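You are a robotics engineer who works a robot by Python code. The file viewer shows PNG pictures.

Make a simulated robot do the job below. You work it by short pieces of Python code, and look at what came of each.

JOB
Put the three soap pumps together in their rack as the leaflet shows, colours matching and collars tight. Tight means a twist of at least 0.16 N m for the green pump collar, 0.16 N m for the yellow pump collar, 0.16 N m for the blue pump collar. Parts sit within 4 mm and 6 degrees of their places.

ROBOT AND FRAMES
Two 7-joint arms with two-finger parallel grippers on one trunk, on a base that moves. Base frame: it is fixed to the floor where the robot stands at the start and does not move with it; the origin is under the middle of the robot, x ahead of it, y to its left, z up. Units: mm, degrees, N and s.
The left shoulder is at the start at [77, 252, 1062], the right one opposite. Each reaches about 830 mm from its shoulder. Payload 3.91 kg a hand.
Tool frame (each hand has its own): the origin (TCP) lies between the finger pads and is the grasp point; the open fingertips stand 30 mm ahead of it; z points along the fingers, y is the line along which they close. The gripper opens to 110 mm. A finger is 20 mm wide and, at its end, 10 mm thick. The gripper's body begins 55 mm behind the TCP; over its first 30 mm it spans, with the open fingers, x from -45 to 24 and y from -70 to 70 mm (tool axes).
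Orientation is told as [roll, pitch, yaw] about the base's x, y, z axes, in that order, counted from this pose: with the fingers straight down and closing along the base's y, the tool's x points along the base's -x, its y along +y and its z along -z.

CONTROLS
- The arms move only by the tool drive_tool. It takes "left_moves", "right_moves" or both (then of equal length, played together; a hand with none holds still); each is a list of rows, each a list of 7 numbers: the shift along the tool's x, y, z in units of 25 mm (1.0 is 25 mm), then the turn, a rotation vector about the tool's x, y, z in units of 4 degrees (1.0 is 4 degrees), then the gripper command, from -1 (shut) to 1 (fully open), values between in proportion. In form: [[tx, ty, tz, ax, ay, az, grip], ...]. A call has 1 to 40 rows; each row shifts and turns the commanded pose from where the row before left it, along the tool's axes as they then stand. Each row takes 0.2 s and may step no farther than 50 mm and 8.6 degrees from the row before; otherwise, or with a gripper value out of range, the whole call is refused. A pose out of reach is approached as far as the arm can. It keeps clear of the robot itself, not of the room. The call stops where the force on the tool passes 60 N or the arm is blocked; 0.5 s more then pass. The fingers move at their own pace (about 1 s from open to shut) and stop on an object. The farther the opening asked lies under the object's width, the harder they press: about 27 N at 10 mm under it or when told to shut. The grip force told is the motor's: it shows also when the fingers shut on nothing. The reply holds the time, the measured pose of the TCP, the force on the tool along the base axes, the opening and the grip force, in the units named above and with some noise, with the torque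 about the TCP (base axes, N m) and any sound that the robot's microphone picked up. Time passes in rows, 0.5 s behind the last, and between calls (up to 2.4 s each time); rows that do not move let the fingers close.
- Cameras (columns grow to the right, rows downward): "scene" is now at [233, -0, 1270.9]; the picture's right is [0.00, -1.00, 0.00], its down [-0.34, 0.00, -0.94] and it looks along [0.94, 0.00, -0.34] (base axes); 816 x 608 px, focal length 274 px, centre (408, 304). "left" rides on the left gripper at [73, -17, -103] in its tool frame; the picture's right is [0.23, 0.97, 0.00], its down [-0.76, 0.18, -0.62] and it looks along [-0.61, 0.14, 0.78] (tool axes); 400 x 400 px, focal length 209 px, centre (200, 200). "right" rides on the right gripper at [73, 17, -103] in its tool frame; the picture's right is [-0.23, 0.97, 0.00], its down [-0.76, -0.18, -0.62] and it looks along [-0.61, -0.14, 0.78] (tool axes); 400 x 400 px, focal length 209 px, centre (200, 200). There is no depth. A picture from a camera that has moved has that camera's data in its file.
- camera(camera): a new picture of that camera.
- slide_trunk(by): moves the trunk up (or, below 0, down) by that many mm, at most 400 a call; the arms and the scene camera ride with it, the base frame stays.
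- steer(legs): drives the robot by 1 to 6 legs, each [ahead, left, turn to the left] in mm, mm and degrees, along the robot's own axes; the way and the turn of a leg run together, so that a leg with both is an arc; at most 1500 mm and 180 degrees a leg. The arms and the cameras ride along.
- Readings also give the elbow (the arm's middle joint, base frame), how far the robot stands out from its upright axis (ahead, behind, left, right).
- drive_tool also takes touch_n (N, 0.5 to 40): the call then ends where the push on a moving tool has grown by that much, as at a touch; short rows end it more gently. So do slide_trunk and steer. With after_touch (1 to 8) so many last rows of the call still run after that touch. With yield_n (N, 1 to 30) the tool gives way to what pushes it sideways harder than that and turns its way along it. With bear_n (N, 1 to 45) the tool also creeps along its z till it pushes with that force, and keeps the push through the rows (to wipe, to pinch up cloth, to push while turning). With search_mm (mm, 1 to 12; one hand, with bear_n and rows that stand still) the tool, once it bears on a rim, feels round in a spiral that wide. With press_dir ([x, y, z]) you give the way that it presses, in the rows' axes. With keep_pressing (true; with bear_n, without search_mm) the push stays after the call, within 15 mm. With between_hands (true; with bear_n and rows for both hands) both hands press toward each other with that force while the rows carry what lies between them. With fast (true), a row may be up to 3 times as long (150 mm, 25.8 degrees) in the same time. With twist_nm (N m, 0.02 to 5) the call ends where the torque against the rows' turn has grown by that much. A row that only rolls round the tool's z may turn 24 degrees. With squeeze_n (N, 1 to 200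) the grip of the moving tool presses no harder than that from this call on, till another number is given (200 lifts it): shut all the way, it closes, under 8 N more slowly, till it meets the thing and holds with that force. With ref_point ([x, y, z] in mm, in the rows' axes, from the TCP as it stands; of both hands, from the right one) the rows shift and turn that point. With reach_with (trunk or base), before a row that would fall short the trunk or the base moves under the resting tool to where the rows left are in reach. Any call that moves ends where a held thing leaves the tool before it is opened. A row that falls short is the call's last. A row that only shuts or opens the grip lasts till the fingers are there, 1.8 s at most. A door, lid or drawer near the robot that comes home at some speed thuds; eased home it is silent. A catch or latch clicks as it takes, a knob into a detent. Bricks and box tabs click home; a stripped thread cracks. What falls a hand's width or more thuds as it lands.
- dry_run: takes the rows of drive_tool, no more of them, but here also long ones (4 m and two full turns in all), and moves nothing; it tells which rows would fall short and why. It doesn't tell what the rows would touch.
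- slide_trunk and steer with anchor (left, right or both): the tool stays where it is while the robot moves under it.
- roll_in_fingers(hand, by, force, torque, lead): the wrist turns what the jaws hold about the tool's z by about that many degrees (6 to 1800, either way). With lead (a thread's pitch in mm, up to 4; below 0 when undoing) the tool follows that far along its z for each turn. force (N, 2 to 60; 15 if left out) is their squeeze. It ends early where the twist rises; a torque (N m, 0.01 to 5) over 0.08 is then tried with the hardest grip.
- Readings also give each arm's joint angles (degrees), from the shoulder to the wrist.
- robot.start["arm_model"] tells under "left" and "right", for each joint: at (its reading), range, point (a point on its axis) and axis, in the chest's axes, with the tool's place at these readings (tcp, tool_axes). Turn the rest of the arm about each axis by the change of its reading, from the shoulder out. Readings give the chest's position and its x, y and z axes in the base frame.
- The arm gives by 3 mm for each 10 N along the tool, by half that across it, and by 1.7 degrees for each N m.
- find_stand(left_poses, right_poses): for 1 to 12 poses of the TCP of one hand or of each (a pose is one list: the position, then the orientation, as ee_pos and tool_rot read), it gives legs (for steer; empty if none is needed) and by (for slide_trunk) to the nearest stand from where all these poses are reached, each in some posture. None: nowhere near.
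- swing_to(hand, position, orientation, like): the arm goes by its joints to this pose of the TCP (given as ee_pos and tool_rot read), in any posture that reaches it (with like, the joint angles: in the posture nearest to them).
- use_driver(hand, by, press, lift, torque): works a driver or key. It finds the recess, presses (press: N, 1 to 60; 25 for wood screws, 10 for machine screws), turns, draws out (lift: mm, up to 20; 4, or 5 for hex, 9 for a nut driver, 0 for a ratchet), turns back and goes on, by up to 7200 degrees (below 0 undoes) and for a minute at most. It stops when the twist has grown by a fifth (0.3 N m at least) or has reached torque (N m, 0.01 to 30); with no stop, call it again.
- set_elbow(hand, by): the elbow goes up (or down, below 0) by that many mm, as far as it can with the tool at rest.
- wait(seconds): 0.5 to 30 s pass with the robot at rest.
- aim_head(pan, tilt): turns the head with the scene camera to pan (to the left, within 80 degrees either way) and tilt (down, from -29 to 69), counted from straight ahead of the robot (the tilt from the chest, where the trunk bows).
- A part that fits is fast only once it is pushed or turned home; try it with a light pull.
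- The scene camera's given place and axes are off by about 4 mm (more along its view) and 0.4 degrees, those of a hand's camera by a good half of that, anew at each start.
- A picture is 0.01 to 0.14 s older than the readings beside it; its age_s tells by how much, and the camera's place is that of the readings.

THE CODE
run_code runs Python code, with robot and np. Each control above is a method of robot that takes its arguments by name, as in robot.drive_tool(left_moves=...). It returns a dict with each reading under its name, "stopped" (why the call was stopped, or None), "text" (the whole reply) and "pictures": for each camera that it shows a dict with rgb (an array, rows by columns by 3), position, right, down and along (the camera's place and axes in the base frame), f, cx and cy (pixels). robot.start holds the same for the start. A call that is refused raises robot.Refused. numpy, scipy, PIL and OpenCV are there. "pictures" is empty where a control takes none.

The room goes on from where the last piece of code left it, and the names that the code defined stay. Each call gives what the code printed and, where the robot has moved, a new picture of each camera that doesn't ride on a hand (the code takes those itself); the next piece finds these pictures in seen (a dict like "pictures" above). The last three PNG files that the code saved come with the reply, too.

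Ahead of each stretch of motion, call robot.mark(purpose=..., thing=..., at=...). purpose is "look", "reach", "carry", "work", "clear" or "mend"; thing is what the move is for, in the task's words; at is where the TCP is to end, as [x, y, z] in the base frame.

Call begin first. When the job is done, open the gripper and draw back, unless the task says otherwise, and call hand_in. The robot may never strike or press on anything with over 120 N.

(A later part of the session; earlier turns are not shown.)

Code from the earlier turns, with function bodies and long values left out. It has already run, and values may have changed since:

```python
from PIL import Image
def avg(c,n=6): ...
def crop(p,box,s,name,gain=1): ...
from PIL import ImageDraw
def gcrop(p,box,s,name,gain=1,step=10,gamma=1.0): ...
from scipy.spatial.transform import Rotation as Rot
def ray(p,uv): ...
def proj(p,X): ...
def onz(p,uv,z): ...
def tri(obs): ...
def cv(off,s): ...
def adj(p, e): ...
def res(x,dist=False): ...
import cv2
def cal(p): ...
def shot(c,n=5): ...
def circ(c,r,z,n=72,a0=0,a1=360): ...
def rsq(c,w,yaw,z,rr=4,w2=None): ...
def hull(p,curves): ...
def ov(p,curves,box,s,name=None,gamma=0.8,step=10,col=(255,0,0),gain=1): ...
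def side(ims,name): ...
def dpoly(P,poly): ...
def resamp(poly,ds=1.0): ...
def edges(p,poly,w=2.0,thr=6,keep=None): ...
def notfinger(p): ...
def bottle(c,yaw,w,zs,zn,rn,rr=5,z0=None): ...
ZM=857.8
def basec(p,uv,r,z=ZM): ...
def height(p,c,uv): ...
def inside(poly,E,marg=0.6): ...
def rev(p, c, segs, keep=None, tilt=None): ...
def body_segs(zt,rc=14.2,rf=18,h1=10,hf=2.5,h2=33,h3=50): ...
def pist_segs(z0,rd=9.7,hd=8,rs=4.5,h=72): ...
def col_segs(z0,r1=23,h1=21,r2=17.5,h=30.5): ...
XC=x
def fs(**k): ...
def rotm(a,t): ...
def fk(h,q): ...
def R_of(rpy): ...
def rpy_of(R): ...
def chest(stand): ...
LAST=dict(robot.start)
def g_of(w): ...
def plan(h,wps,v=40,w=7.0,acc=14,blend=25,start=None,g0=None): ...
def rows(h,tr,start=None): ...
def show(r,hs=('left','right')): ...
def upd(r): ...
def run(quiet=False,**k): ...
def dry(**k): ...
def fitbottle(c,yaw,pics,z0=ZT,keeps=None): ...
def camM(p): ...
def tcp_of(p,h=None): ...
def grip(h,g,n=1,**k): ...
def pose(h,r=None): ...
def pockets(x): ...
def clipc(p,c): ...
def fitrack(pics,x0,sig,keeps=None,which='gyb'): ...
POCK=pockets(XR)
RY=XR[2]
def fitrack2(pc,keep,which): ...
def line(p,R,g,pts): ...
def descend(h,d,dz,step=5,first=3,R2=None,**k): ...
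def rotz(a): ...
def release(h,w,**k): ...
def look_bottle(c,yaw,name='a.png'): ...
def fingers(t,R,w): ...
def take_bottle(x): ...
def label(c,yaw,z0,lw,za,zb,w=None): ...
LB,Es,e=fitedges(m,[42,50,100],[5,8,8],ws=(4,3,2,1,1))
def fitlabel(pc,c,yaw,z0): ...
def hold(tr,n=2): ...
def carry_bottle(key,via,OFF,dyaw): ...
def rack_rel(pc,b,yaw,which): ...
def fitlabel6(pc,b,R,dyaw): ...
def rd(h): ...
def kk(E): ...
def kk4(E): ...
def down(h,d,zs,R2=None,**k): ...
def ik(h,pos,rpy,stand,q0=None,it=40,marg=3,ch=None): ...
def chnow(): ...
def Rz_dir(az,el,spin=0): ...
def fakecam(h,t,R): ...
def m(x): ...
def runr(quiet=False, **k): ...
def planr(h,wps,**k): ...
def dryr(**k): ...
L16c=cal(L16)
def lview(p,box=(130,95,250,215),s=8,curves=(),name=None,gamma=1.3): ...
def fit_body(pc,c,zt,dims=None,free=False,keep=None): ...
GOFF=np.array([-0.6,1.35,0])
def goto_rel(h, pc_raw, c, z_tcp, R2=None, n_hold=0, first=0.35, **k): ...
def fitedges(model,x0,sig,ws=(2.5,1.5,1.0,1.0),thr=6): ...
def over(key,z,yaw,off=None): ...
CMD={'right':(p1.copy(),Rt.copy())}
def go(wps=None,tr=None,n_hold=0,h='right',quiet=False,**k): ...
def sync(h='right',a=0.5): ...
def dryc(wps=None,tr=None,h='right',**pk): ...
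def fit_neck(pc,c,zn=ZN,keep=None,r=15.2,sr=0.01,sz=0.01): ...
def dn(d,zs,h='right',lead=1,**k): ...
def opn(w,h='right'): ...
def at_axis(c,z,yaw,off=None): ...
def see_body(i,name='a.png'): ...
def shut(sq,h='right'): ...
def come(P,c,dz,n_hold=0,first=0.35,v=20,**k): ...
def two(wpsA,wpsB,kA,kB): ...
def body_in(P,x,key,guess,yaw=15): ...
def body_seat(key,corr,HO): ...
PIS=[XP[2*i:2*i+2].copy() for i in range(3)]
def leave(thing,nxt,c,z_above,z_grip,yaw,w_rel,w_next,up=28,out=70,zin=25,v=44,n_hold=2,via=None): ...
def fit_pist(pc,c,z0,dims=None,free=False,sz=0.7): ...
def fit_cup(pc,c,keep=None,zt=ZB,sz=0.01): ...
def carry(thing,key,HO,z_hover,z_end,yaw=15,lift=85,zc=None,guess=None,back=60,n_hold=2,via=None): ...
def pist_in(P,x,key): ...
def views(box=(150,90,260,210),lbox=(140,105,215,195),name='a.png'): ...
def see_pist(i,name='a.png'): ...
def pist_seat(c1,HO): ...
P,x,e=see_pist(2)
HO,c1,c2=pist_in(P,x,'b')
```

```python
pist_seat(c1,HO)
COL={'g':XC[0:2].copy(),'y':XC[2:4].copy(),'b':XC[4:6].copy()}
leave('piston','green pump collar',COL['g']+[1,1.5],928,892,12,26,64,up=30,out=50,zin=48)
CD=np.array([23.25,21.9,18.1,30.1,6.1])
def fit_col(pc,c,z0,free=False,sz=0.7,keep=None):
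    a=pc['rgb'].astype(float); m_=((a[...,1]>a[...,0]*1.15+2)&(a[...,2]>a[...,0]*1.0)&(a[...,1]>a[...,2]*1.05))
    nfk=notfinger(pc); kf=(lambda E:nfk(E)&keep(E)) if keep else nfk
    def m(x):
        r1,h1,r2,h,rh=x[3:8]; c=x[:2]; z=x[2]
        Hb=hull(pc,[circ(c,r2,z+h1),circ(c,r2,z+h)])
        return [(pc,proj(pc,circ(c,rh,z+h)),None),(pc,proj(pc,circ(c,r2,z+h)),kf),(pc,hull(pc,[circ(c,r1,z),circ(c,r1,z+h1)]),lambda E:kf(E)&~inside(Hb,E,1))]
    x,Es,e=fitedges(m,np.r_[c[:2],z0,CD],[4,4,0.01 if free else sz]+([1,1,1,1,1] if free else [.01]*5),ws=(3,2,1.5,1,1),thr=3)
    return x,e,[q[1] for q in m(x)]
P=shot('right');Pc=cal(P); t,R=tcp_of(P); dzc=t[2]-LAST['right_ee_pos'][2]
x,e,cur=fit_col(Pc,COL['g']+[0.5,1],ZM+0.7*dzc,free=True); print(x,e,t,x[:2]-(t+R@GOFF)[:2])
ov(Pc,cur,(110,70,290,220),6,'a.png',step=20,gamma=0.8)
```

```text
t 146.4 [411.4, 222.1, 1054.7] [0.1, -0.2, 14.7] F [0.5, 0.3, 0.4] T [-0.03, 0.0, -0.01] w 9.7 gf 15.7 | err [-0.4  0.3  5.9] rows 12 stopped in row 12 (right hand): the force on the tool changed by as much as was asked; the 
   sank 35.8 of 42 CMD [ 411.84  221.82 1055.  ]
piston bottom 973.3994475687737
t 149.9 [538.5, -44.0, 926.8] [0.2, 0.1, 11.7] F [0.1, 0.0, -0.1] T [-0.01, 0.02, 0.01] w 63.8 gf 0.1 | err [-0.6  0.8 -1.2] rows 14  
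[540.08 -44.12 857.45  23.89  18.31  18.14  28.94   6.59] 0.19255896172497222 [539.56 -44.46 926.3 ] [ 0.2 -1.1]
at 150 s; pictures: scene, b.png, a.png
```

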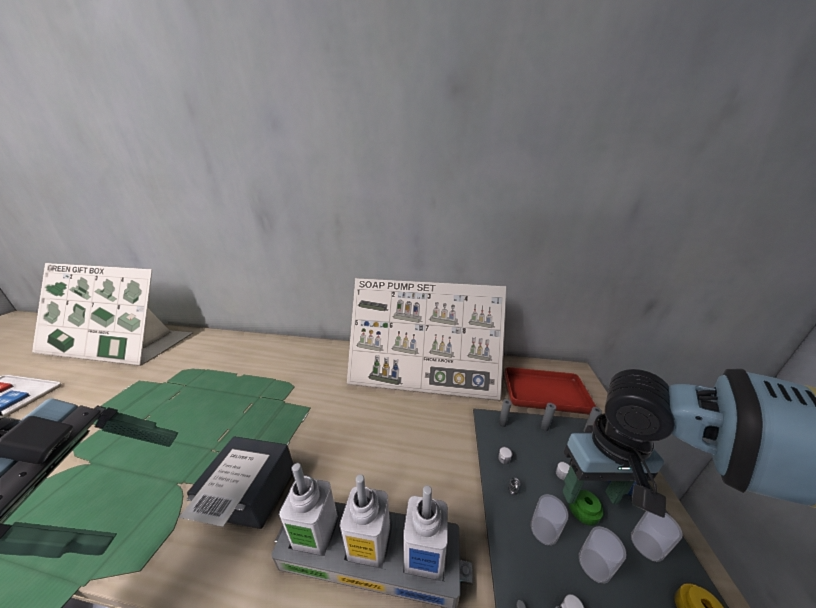

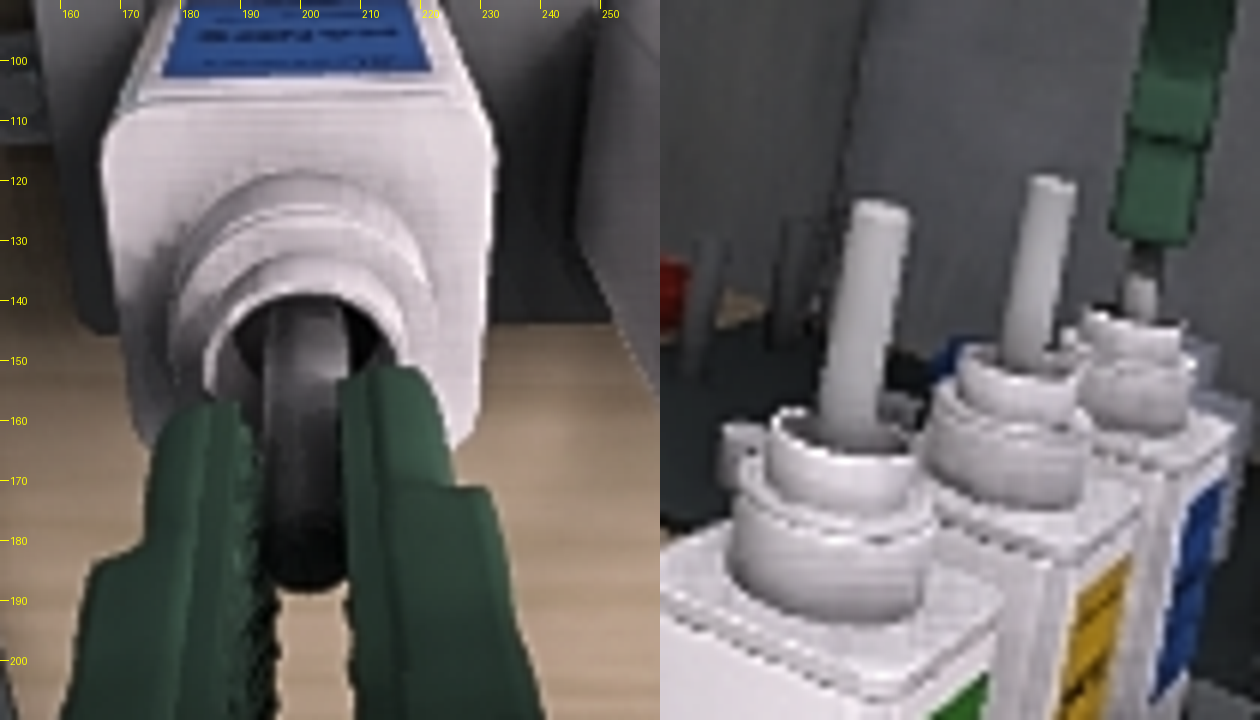

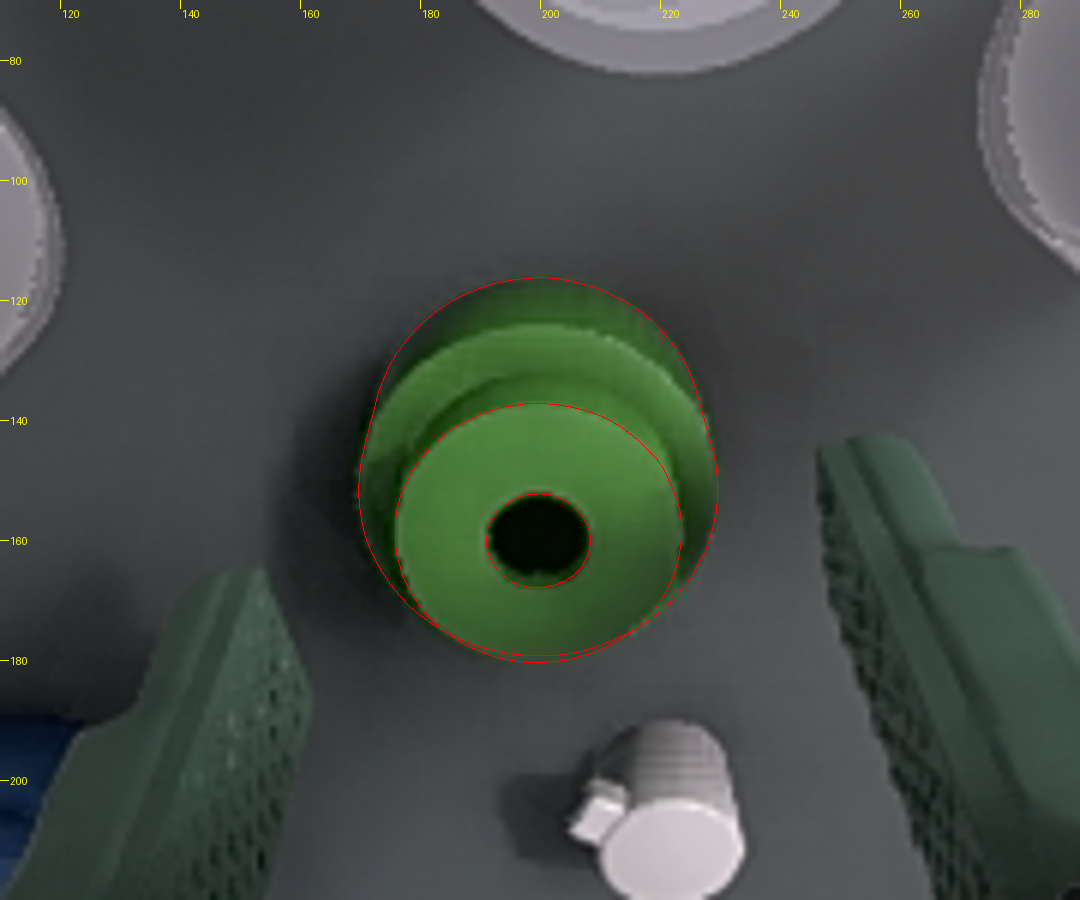

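```python
def fit_col(pc,c,z0,free=False,sz=0.7,keep=None):
    nfk=notfinger(pc); kf=(lambda E:nfk(E)&keep(E)) if keep else nfk
    def m(x):
        r1,h1,r2,h,rh=x[3:8]; c=x[:2]; z=x[2]
        Hb=hull(pc,[circ(c,r2,z+h1),circ(c,r2,z+h)]); v0=proj(pc,np.r_[c,z+h])[1]
        return [(pc,proj(pc,circ(c,rh,z+h)),lambda E:E[:,1]<v0+1.5),(pc,proj(pc,circ(c,r2,z+h)),kf),(pc,hull(pc,[circ(c,r1,z),circ(c,r1,z+h1)]),lambda E:kf(E)&~inside(Hb,E,1)),
                (pc,proj(pc,circ(c,r1,z+h1)),lambda E:kf(E)&(E[:,1]<v0-20))]
    x,Es,e=fitedges(m,np.r_[c[:2],z0,CD],[4,4,0.01 if free else sz]+([1,2,1,1,1] if free else [.01]*5),ws=(3,2,1.5,1,1),thr=3)
    return x,e,[q[1] for q in m(x)]
CD=np.array([23.8,20,18.1,29.5,6.5])
x,e,cur=fit_col(Pc,x[:2],ZM+0.7*dzc,free=True); print(x,e,t,x[:2]-(t+R@GOFF)[:2]); CD=x[3:8]
def col_take(P,x):
    come(P,x,892-LAST['right_ee_pos'][2]); r=shut(200); assert 44<r['right_width']<49
    zt=r['right_ee_pos'][2]
    Q=shot('right');Qc=cal(Q); t,R=tcp_of(Q)
    xb,e,cur=fit_col(Qc,(t+R@GOFF)[:2],t[2]-(zt-ZM),sz=0.5); HO=R.T@(xb[:3]-t); print('in hand',HO,e)
    ov(Qc,cur,(140,110,260,230),7,'a.png',gamma=0.8); return HO
HO=col_take(P,x)
```

```text
[540.15 -44.12 857.45  23.93  18.14  18.16  28.74   6.49] 0.19032300469550095 [539.56 -44.46 926.3 ] [ 0.27 -1.1 ]
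   shift [ 0.27 -1.1 ] dz -34.8
t 151.4 [537.1, -45.5, 891.0] [0.1, 0.1, 11.8] F [-0.1, 0.1, 0.5] T [0.0, 0.03, -0.02] w 63.8 gf 0.0 | err [-2.3  0.4 -2.2] rows 5  
t 152.4 [537.2, -45.5, 891.3] F [0.0, 0.4, -0.3] w 46.3 gf 27.1 
in hand [-2.3  1.1 33.3] 0.18640159826781558
at 152 s; pictures: scene, a.png
```

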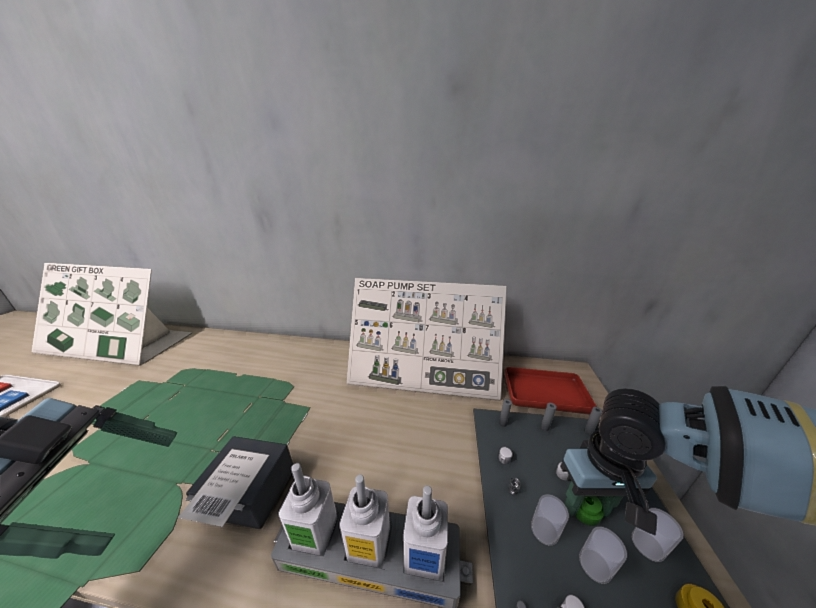

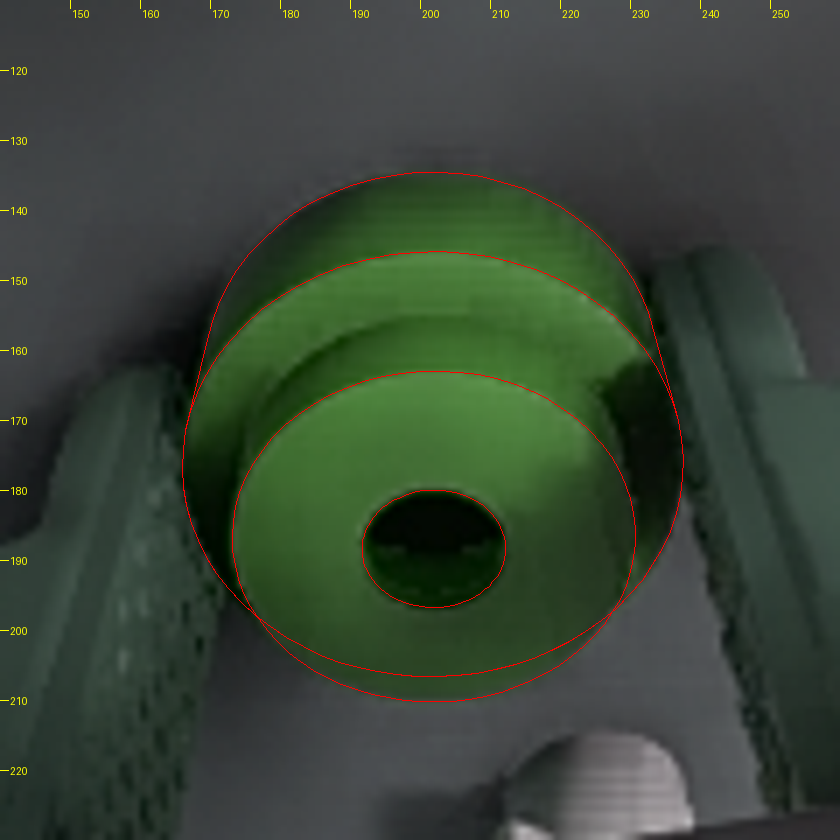

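```python
NAME={'g':'green','y':'yellow','b':'blue'}
AX={'g':np.array([402.0,397.0]),'y':np.array([405.7,309.6]),'b':np.array([411.2,222.9])}  # commanded xy of the axes
def col_carry(key,HO,via,lift=85,yaw=15):
    robot.mark(purpose='carry',thing=NAME[key]+' pump collar',at=list(np.r_[POCK[key],1018]))
    p,Rc=CMD['right']; p1,Rt=at_axis(AX[key],1058+HO[2],yaw,HO)
    tr=two([(p+[0,0,lift],Rc)]+[(np.array(v,float),Rt) for v in via]+[(p1,Rt)],[(p1-[0,0,26],Rt)],dict(v=42,blend=18),dict(v=12,acc=8))
    d=dryc(tr=tr); assert 'every row' in d,d
    go(tr=tr,n_hold=2)
    return col_meas(key,HO)
def col_meas(key,HO):
    Q=shot('right');Qc=cal(Q); t,R=tcp_of(Q); Lc=cal(shot('left')); dzc=t[2]-LAST['right_ee_pos'][2]
    hb=t+R@HO; xb,e,cur0=fit_col(Qc,hb[:2],hb[2],sz=0.3); print('in hand',R.T@(xb[:3]-t),e)
    xl,e=fitlabel(Qc,POCK[key]+[-0.5,2],RY,861.9+dzc*0.7); print('label',xl,e,'held',xb[:3],'corr',xl[:2]+0.3-xb[:2])
    H=cur0[2]
    xn,Es,e=fitedges(lambda x:[(Qc,proj(Qc,circ(x[:2],x[2],976+dzc*0.7)),lambda E:~inside(H,E,1.5))],np.r_[xl[:2]+0.3,18.3],[2,2,0.3],ws=(2,1.2,1),thr=2); print('neck foot',xn,e,len(Es[0]),xn[:2]-xb[:2])
    side([ov(Qc,cur0[:3]+[label(xl[:2],xl[2],xl[3],*LB),circ(xn[:2],xn[2],976+dzc*0.7)],(150,80,250,215),6,None,gamma=1.1),lview(Lc,(140,110,220,200),9)],'a.png')
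    return xl[:2]+0.3-xb[:2],Qc,Lc
c1,Qc,Lc=col_carry('g',HO,[(500,250,1092),(450,350,1096)])
```

```text
t 157.1 [400.7, 394.0, 1064.5] [0.1, -0.1, 14.8] F [0.1, -0.5, -0.7] T [0.01, 0.0, -0.02] w 46.3 gf 26.8 | err [ 0.6 -1.3 -0.8] rows 23  
in hand [-2.34  1.04 33.44] 0.1964346638181478
label [401.88 395.23   2.88 863.07] 0.19062013521495158 held [ 402.69  394.38 1032.03] corr [-0.51  1.16]
neck foot [401.95 395.22  18.67] 0.3370490555081554 65 [-0.74  0.84]
at 157 s; pictures: scene, a.png
```

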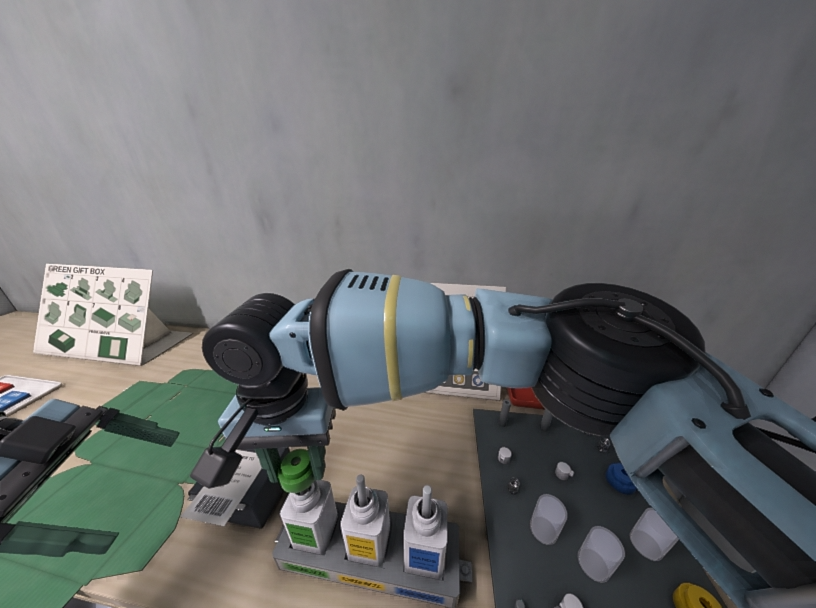

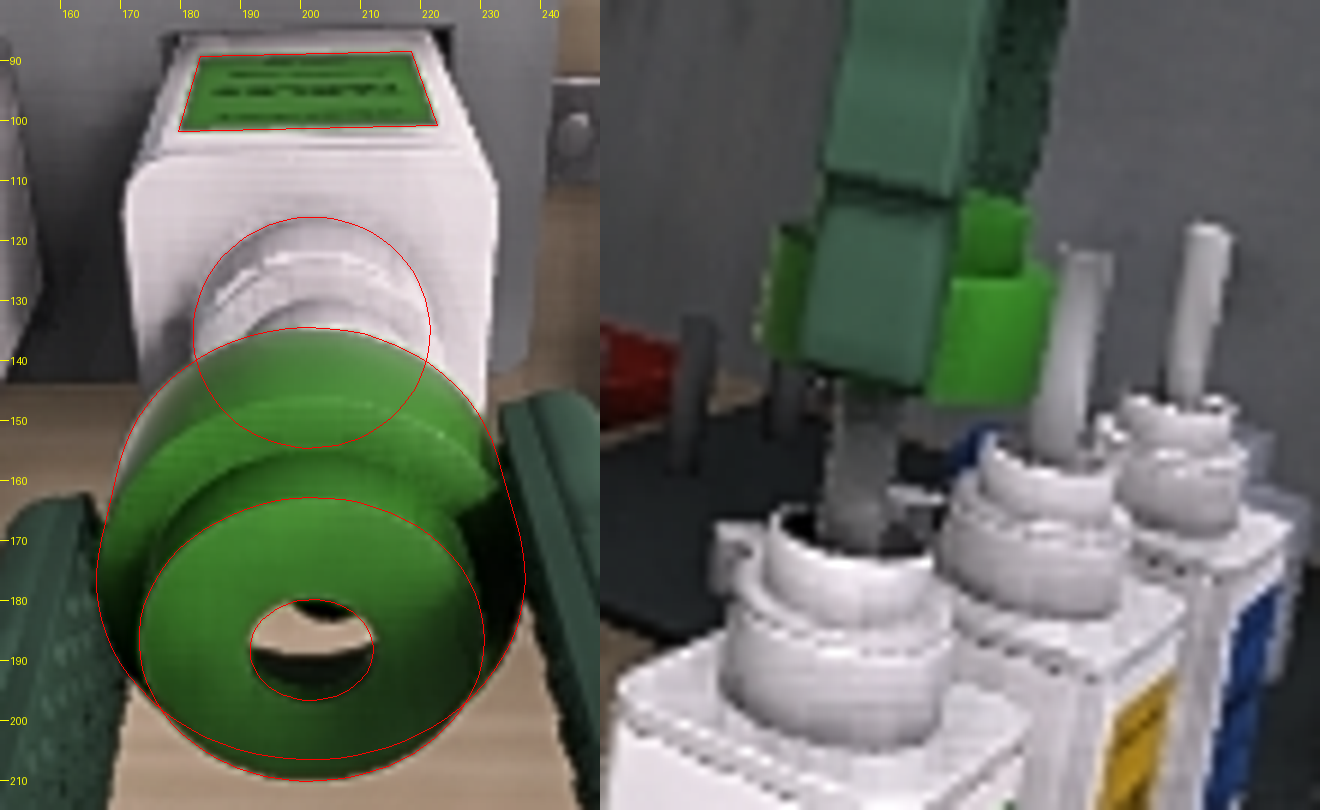

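```python
Q=shot('right',10);Qc=cal(Q); t,R=tcp_of(Q); hb=t+R@HO; dzc=t[2]-LAST['right_ee_pos'][2]
zs=1046.5+0.7*dzc
hole=proj(Qc,circ(hb,6.4,hb[2]+CD[3]))
x,Es,e=fitedges(lambda x:[(Qc,proj(Qc,circ(x[:2],5.4,zs)),lambda E:inside(hole,E,-0.8)&(E[:,1]<185))],hb[:2]+[0,2],[3,3],ws=(2,1.2,1),thr=8); print(x,e,len(Es[0]),x-hb[:2])
ov(Qc,[hole,circ(x,5.4,zs)],(185,165,220,200),20,'a.png',gamma=0.7)
```

```text
[402.6  396.82] 0.151548701845659 9 [-0.04  2.39]
at 157 s; pictures: a.png
```

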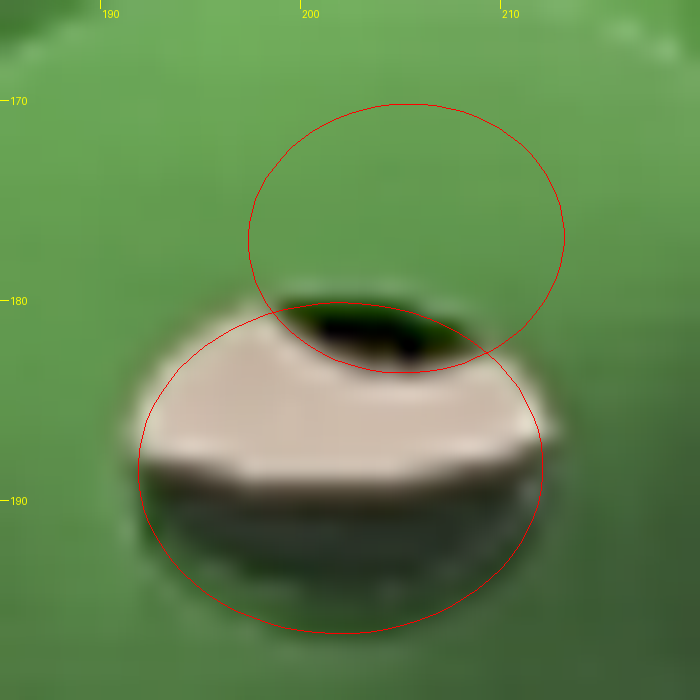

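```python
def col_down(key,ds,dnk,HO):
    p,R=CMD['right']; z0=LAST['right_ee_pos'][2]; e0=rd('right')[0]-p; zb0=z0-HO[2]
    zs=[3,7,10,13,16,20,25,30,34,38,41,44,47,50,53,56]; ds=np.array(ds); dnk=np.array(dnk)
    tr=[(p+np.r_[ds+(dnk-ds)*np.clip((z-16)/14,0,1),-z],R,-1) for z in zs]
    r=go(tr=tr,touch_n=5); sank=z0-r['right_ee_pos'][2]
    d=ds+(dnk-ds)*np.clip((sank+3-16)/14,0,1)
    if r['stopped']: CMD['right']=(np.r_[p[:2]+d,r['right_ee_pos'][2]-e0[2]],R)
    print('sank',sank,'collar bottom',r['right_ee_pos'][2]-HO[2]); return r
r=col_down('g',[-0.2,1.9],[-0.6,1.1],HO)
Qc,Lc=views(box=(150,100,260,220),lbox=(150,100,225,180))
```

```text
t 160.2 [398.9, 397.9, 1024.8] [0.2, 0.0, 14.8] F [0.1, 0.0, 0.3] T [-0.01, 0.01, 0.02] w 46.0 gf 26.7 | err [-0.6  1.5 15.5] rows 16 stopped in row 13 (right hand): the force on the tool changed by as much as was asked; the 
sank 39.700000000000045 collar bottom 991.5021755758638
at 160 s; pictures: scene, a.png
```

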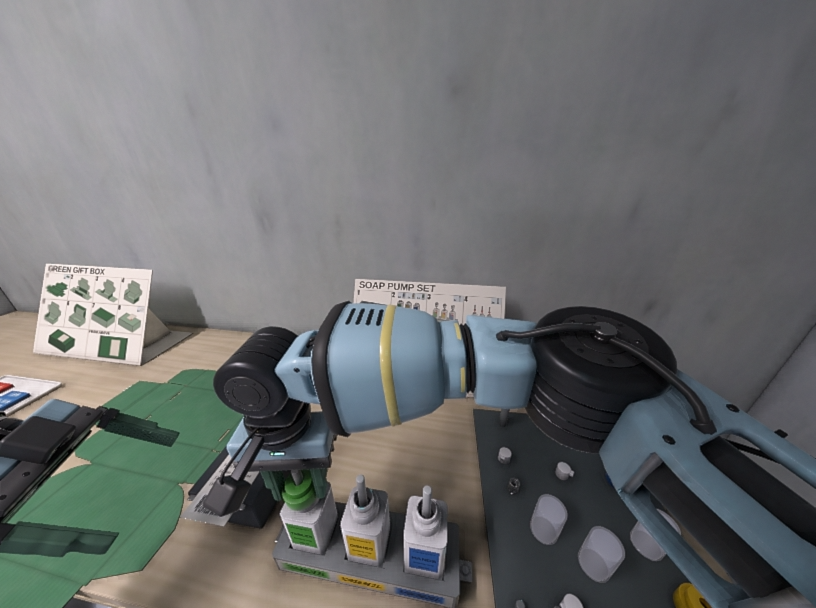

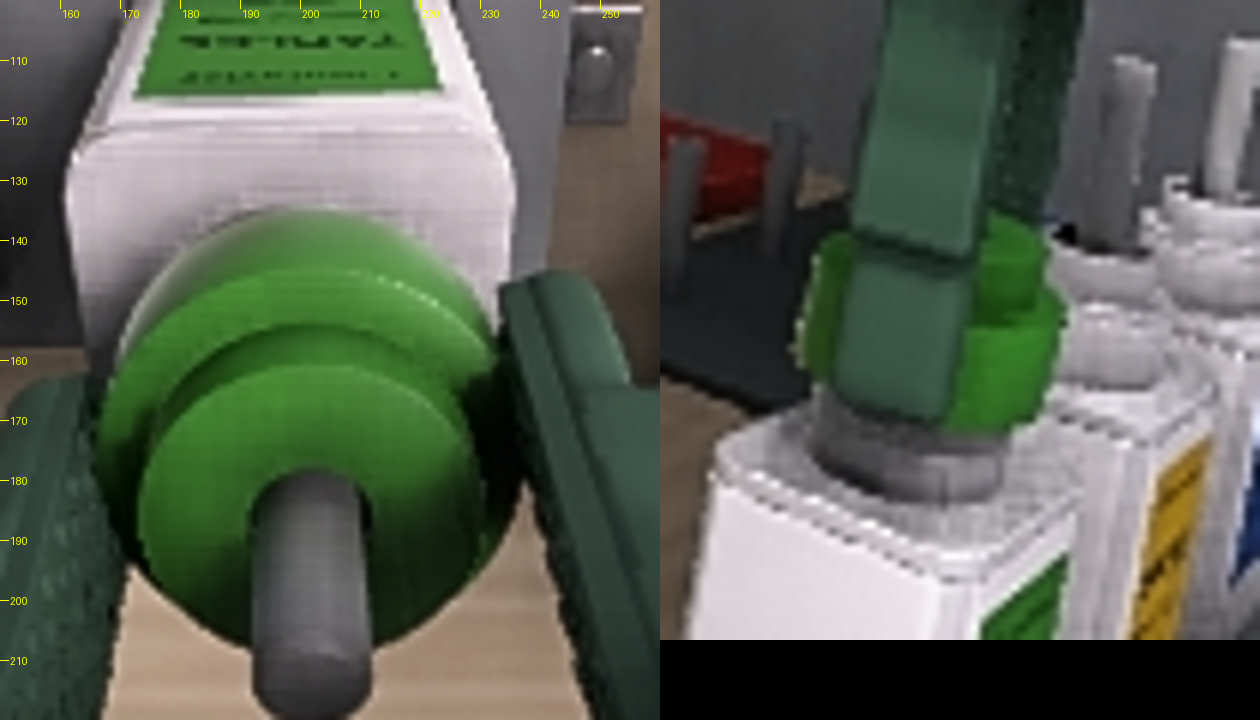

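```python
def fit_col5(pc,c0,keep=None):
    nfk=notfinger(pc); r1,h1,r2,h,rh=CD
    def C(x,r,z): 
        Rb=Rot.from_rotvec(np.radians([x[3],x[4],0])).as_matrix(); return (circ([0,0],r,z-10))@Rb.T+x[:3]+[0,0,10]
    def m(x):
        Hb=hull(pc,[C(x,r2,h1),C(x,r2,h)]); u0,v0=proj(pc,C(x,0,h)[0]); Hs=hull(pc,[C(x,6,h),C(x,6,h+45)])
        kf=lambda E:nfk(E)&~inside(Hs,E,1.5)
        return [(pc,proj(pc,C(x,r2,h)),kf),(pc,hull(pc,[C(x,r1,0),C(x,r1,h1)]),lambda E:kf(E)&~inside(Hb,E,1)),
                (pc,proj(pc,C(x,r1,h1)),lambda E:kf(E)&(E[:,1]<v0-20)),(pc,proj(pc,C(x,r2,h1)),lambda E:kf(E)&(E[:,1]<v0-22))]
    x,Es,e=fitedges(m,np.r_[c0,0,0],[3,3,1.5,4,6],ws=(3,2,1.5,1,1),thr=3)
    return x,e,[q[1] for q in m(x)]
print('before',fit_col5(cal(Q),hb)[:2],hb)
Q2=shot('right',8);Q2c=cal(Q2); t,R=tcp_of(Q2); hb2=t+R@HO; dzc=t[2]-LAST['right_ee_pos'][2]
x,e,cur=fit_col5(Q2c,hb2); print('now',x,e,hb2)
xl,e=fitlabel(Q2c,POCK['g']+[-0.5,2],RY,861.9+dzc*0.7); print('label',xl,e,xl[:2]+0.3-x[:2],xl[:2]+0.3-hb2[:2])
Lc=cal(shot('left',8))
side([ov(Q2c,cur,(150,100,250,220),7,None,gamma=1),lview(Lc,(170,108,220,158),16,[circ(hb2,23.9,hb2[2]),circ(hb2,23.9,hb2[2]+18.1)])],'a.png')
```

```text
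before (array([ 402.7 ,  394.34, 1032.16,   -0.41,   -0.16]), 0.1909617703689157) [ 402.64  394.43 1032.17]
now [402.64 398.15 991.18  -0.22  -3.5 ] 0.1957618719915503 [402.46 398.3  991.08]
label [402.53 396.31   2.96 862.66] 0.18555714062489098 [ 0.19 -1.54] [ 0.37 -1.68]
at 160 s; pictures: a.png
```

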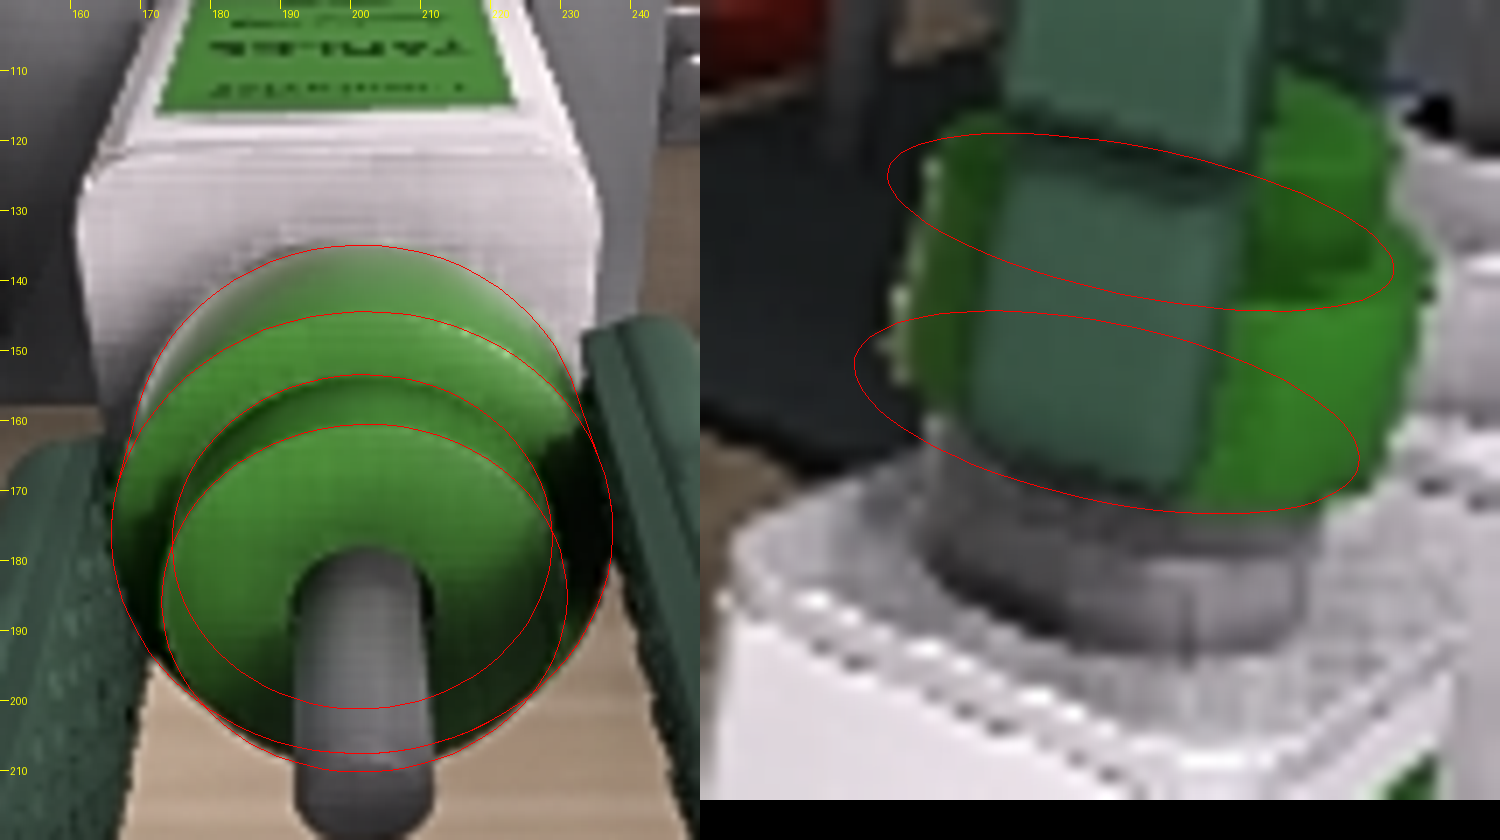

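```python
def upright(p,c,half=(35,45),s=10,curves=()):
    # virtual level view of the side camera about the vertical axis through c (mm grid)
    d=np.array(c[:2])-p['position'][:2]; d/=np.linalg.norm(d); rt=np.array([d[1],-d[0],0])
    a=np.arange(-half[0],half[0],1/s); b=np.arange(half[1],-half[1],-1/s)
    X=np.array(c)[None,None]+a[None,:,None]*rt+b[:,None,None]*np.array([0,0,1.])
    uv=proj(p,X.reshape(-1,3)).reshape(len(b),len(a),2).astype(np.float32)-0.5
    im=Image.fromarray(cv2.remap(p['rgb'],uv[...,0],uv[...,1],cv2.INTER_CUBIC)); dr=ImageDraw.Draw(im)
    for k in range(-30,31,10): dr.line([((k+half[0])*s,0),((k+half[0])*s,14)],fill=(255,255,0)); dr.text(((k+half[0])*s+2,14),str(k),fill=(255,255,0))
    for z in range(int(np.ceil((c[2]-half[1])/10))*10,int(c[2]+half[1]),10): y=(half[1]-(z-c[2]))*s; dr.line([(0,y),(14,y)],fill=(255,255,0)); dr.text((16,y-5),str(z),fill=(255,255,0))
    return im,rt
im,rt=upright(Lc,np.r_[POCK['g'],995],s=12); print(rt)
im2,_=upright(L16c,np.r_[POCK['g'],995],s=12)
side([im,im2],'a.png')
```

```text
[-0.89 -0.46  0.  ]
at 160 s; pictures: a.png
```

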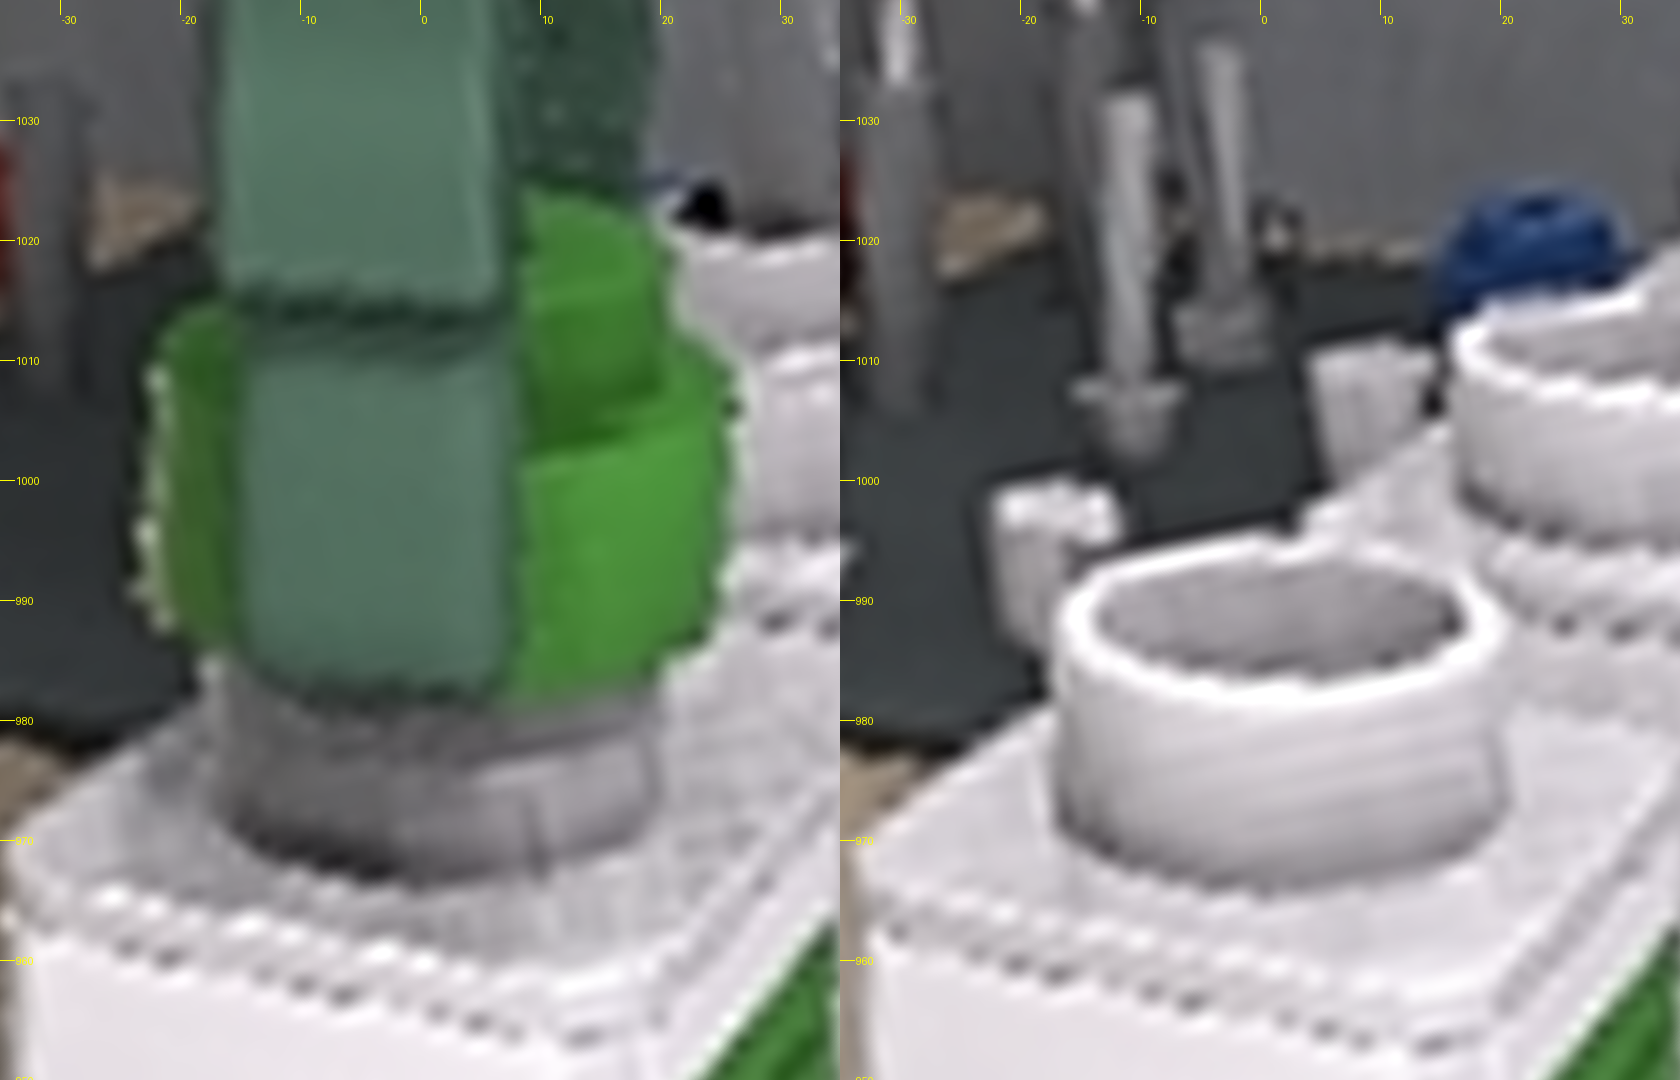

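```python
r=dn([0.6,-1.6],[-0.5,-0.5,1,3,5,7,9,11,13],touch_n=7)
print('collar bottom',r['right_ee_pos'][2]-HO[2])
def col_state(key,HO,name='a.png'):
    Q2=shot('right',8);Q2c=cal(Q2); t,R=tcp_of(Q2); hb2=t+R@HO; dzc=t[2]-LAST['right_ee_pos'][2]
    x,e,cur=fit_col5(Q2c,hb2); print('collar',x,e,'in hand',R.T@(x[:3]-t))
    xl,e=fitlabel(Q2c,POCK[key]+[-0.5,2],RY,861.9+dzc*0.7); print('label',xl,e,'corr',xl[:2]+0.3-x[:2],'height over bottle foot',x[2]-xl[3])
    Lc=cal(shot('left',8))
    side([ov(Q2c,cur,(150,100,250,220),7,None,gamma=1),upright(Lc,np.r_[POCK[key],995],s=10)[0]],name); return x,xl,t,R
col_state('g',HO);
```

```text
t 162.3 [400.5, 394.9, 1019.6] [0.2, 0.0, 14.8] F [0.4, 0.5, -1.4] T [0.0, -0.01, 0.02] w 46.2 gf 26.2 | err [0.4 0.1 7. ] rows 9 stopped in row 8 (right hand): the force on the tool changed by as much as was asked; the  
   sank 5.2 of 13 CMD [ 400.06  394.84 1020.4 ]
collar bottom 986.3021755758639
collar [401.28 395.38 986.44  -0.5   -0.7 ] 0.201948465295789 in hand [-2.43  0.93 33.34]
label [400.56 395.36   2.75 861.16] 0.395056416594887 corr [-0.42  0.27] height over bottle foot 125.2836719185899
at 162 s; pictures: scene, a.png
```

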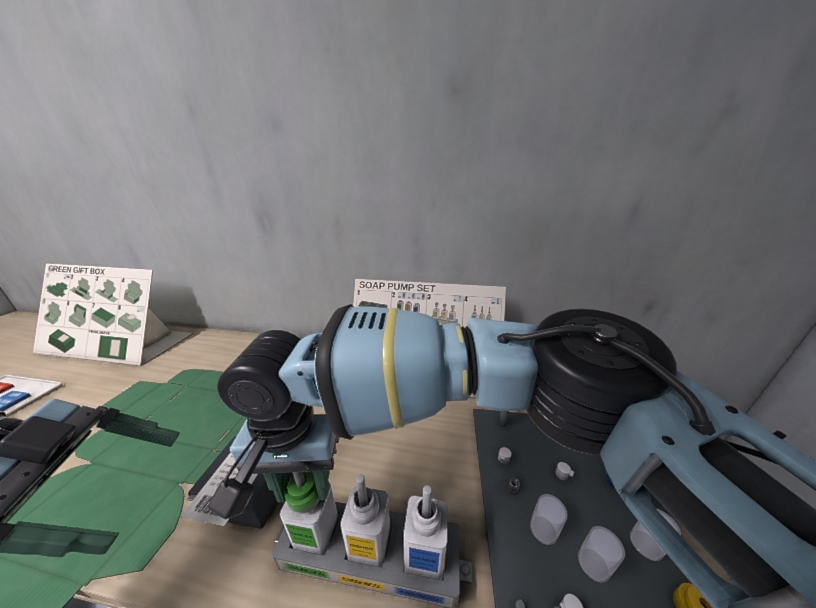

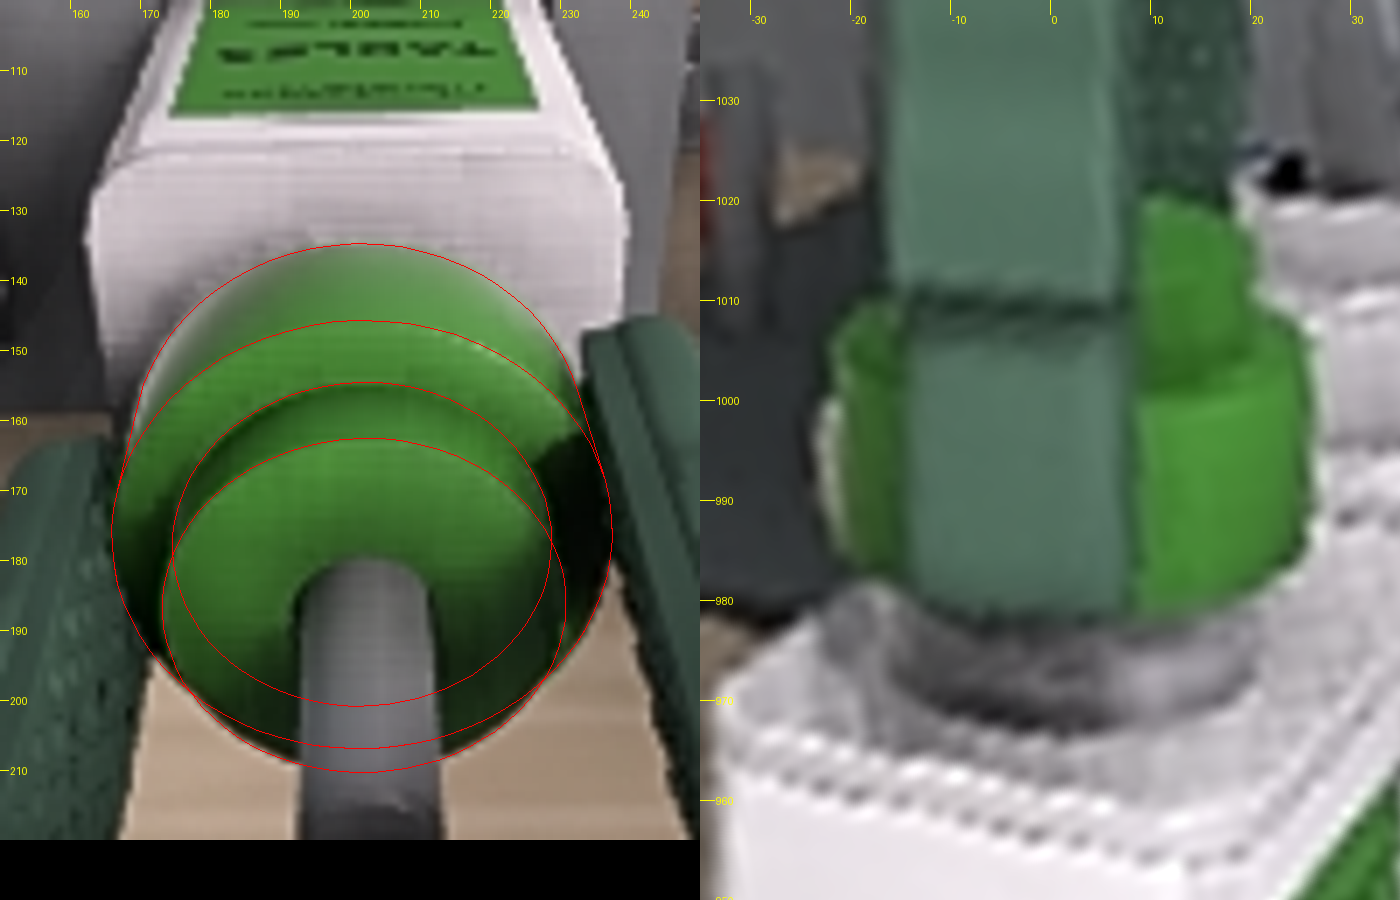

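```python
print([l for l in LAST['text'].split('\n') if 'allow' in l],LAST['right_joint angles'])
for a in (1,-1):
    print(a,robot.dry_run(right_moves=[[0,0,0,0,0,a*2.0,-1]]*25)['text'])
```

```text
["right joints allow a turn about the tool's z of: [80.0, -250.0]"] [117.7, -12.9, -95.9, 78.2, 99.2, -83.9, 85.4]
1 right hand would fall short: row 12, 13, 14, 15, 16, 17, 18, 19, 20, 21, 22, 23, 24, 25 (row 12: the arm would meet the robot's body; short by 0.0 mm and 7.0 degrees; another posture of the arm reaches the last pose; with reach_with the robot looks for a place from which the rows are in reach)
-1 every row is in reach
at 162 s; pictures: scene
```

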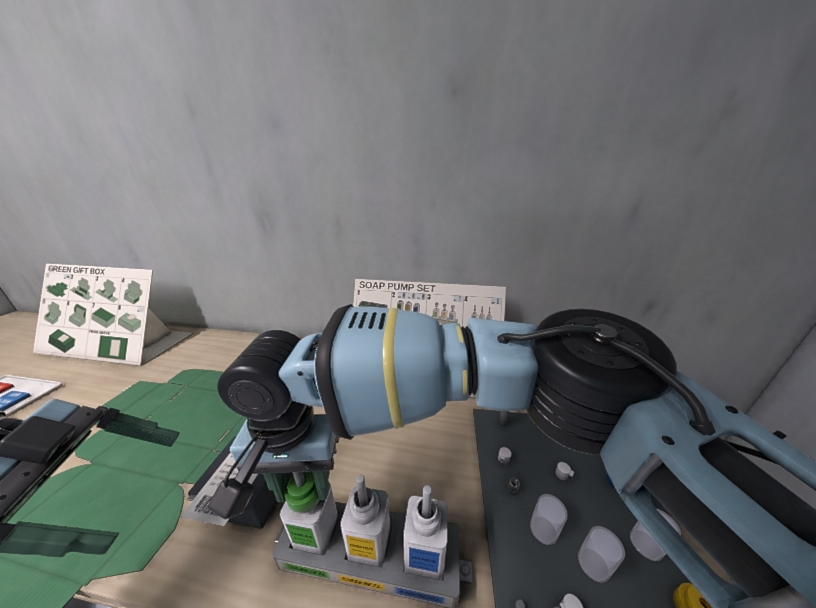

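```python
robot.mark(purpose='work',thing='green pump collar',at=[401,395,1011])
def first_stroke(HO,n=8):
    r=upd(robot.drive_tool(right_moves=[[0,0,0,0,0,2.0,-1]]*n,ref_point=[float(HO[0]-GOFF[0]),0,0],bear_n=4,twist_nm=0.15)); show(r,['right'])
    CMD['right']=(rd('right')[0],R_of([0,0,r['right_tool_rot'][2]])); print('collar bottom',r['right_ee_pos'][2]-HO[2]); return r
r=first_stroke(HO)
x,xl,t,R=col_state('g',HO)
```

```text
R t 164.4 [400.5, 397.9, 1019.0] [0.2, 0.1, -49.4] F [1.1, -0.1, 3.8] T [0.08, -0.07, 0.06] w 46.2 gf 26.5 q [118.2, -13.4, -96.7, 77.6, 99.6, -83.3, 149.2]
   >> None ["right joints allow a turn about the tool's z of: [20.0, -320.0]"]
collar bottom 985.7021755758639
collar [402.97 394.6  985.65   0.87   0.3 ] 0.3534257328558847 in hand [-2.47  1.05 33.4 ]
label [401.84 396.6    1.01 861.88] 0.3399597195028009 corr [-0.83  2.3 ] height over bottle foot 123.77249976344581
at 164 s; pictures: scene, a.png
```

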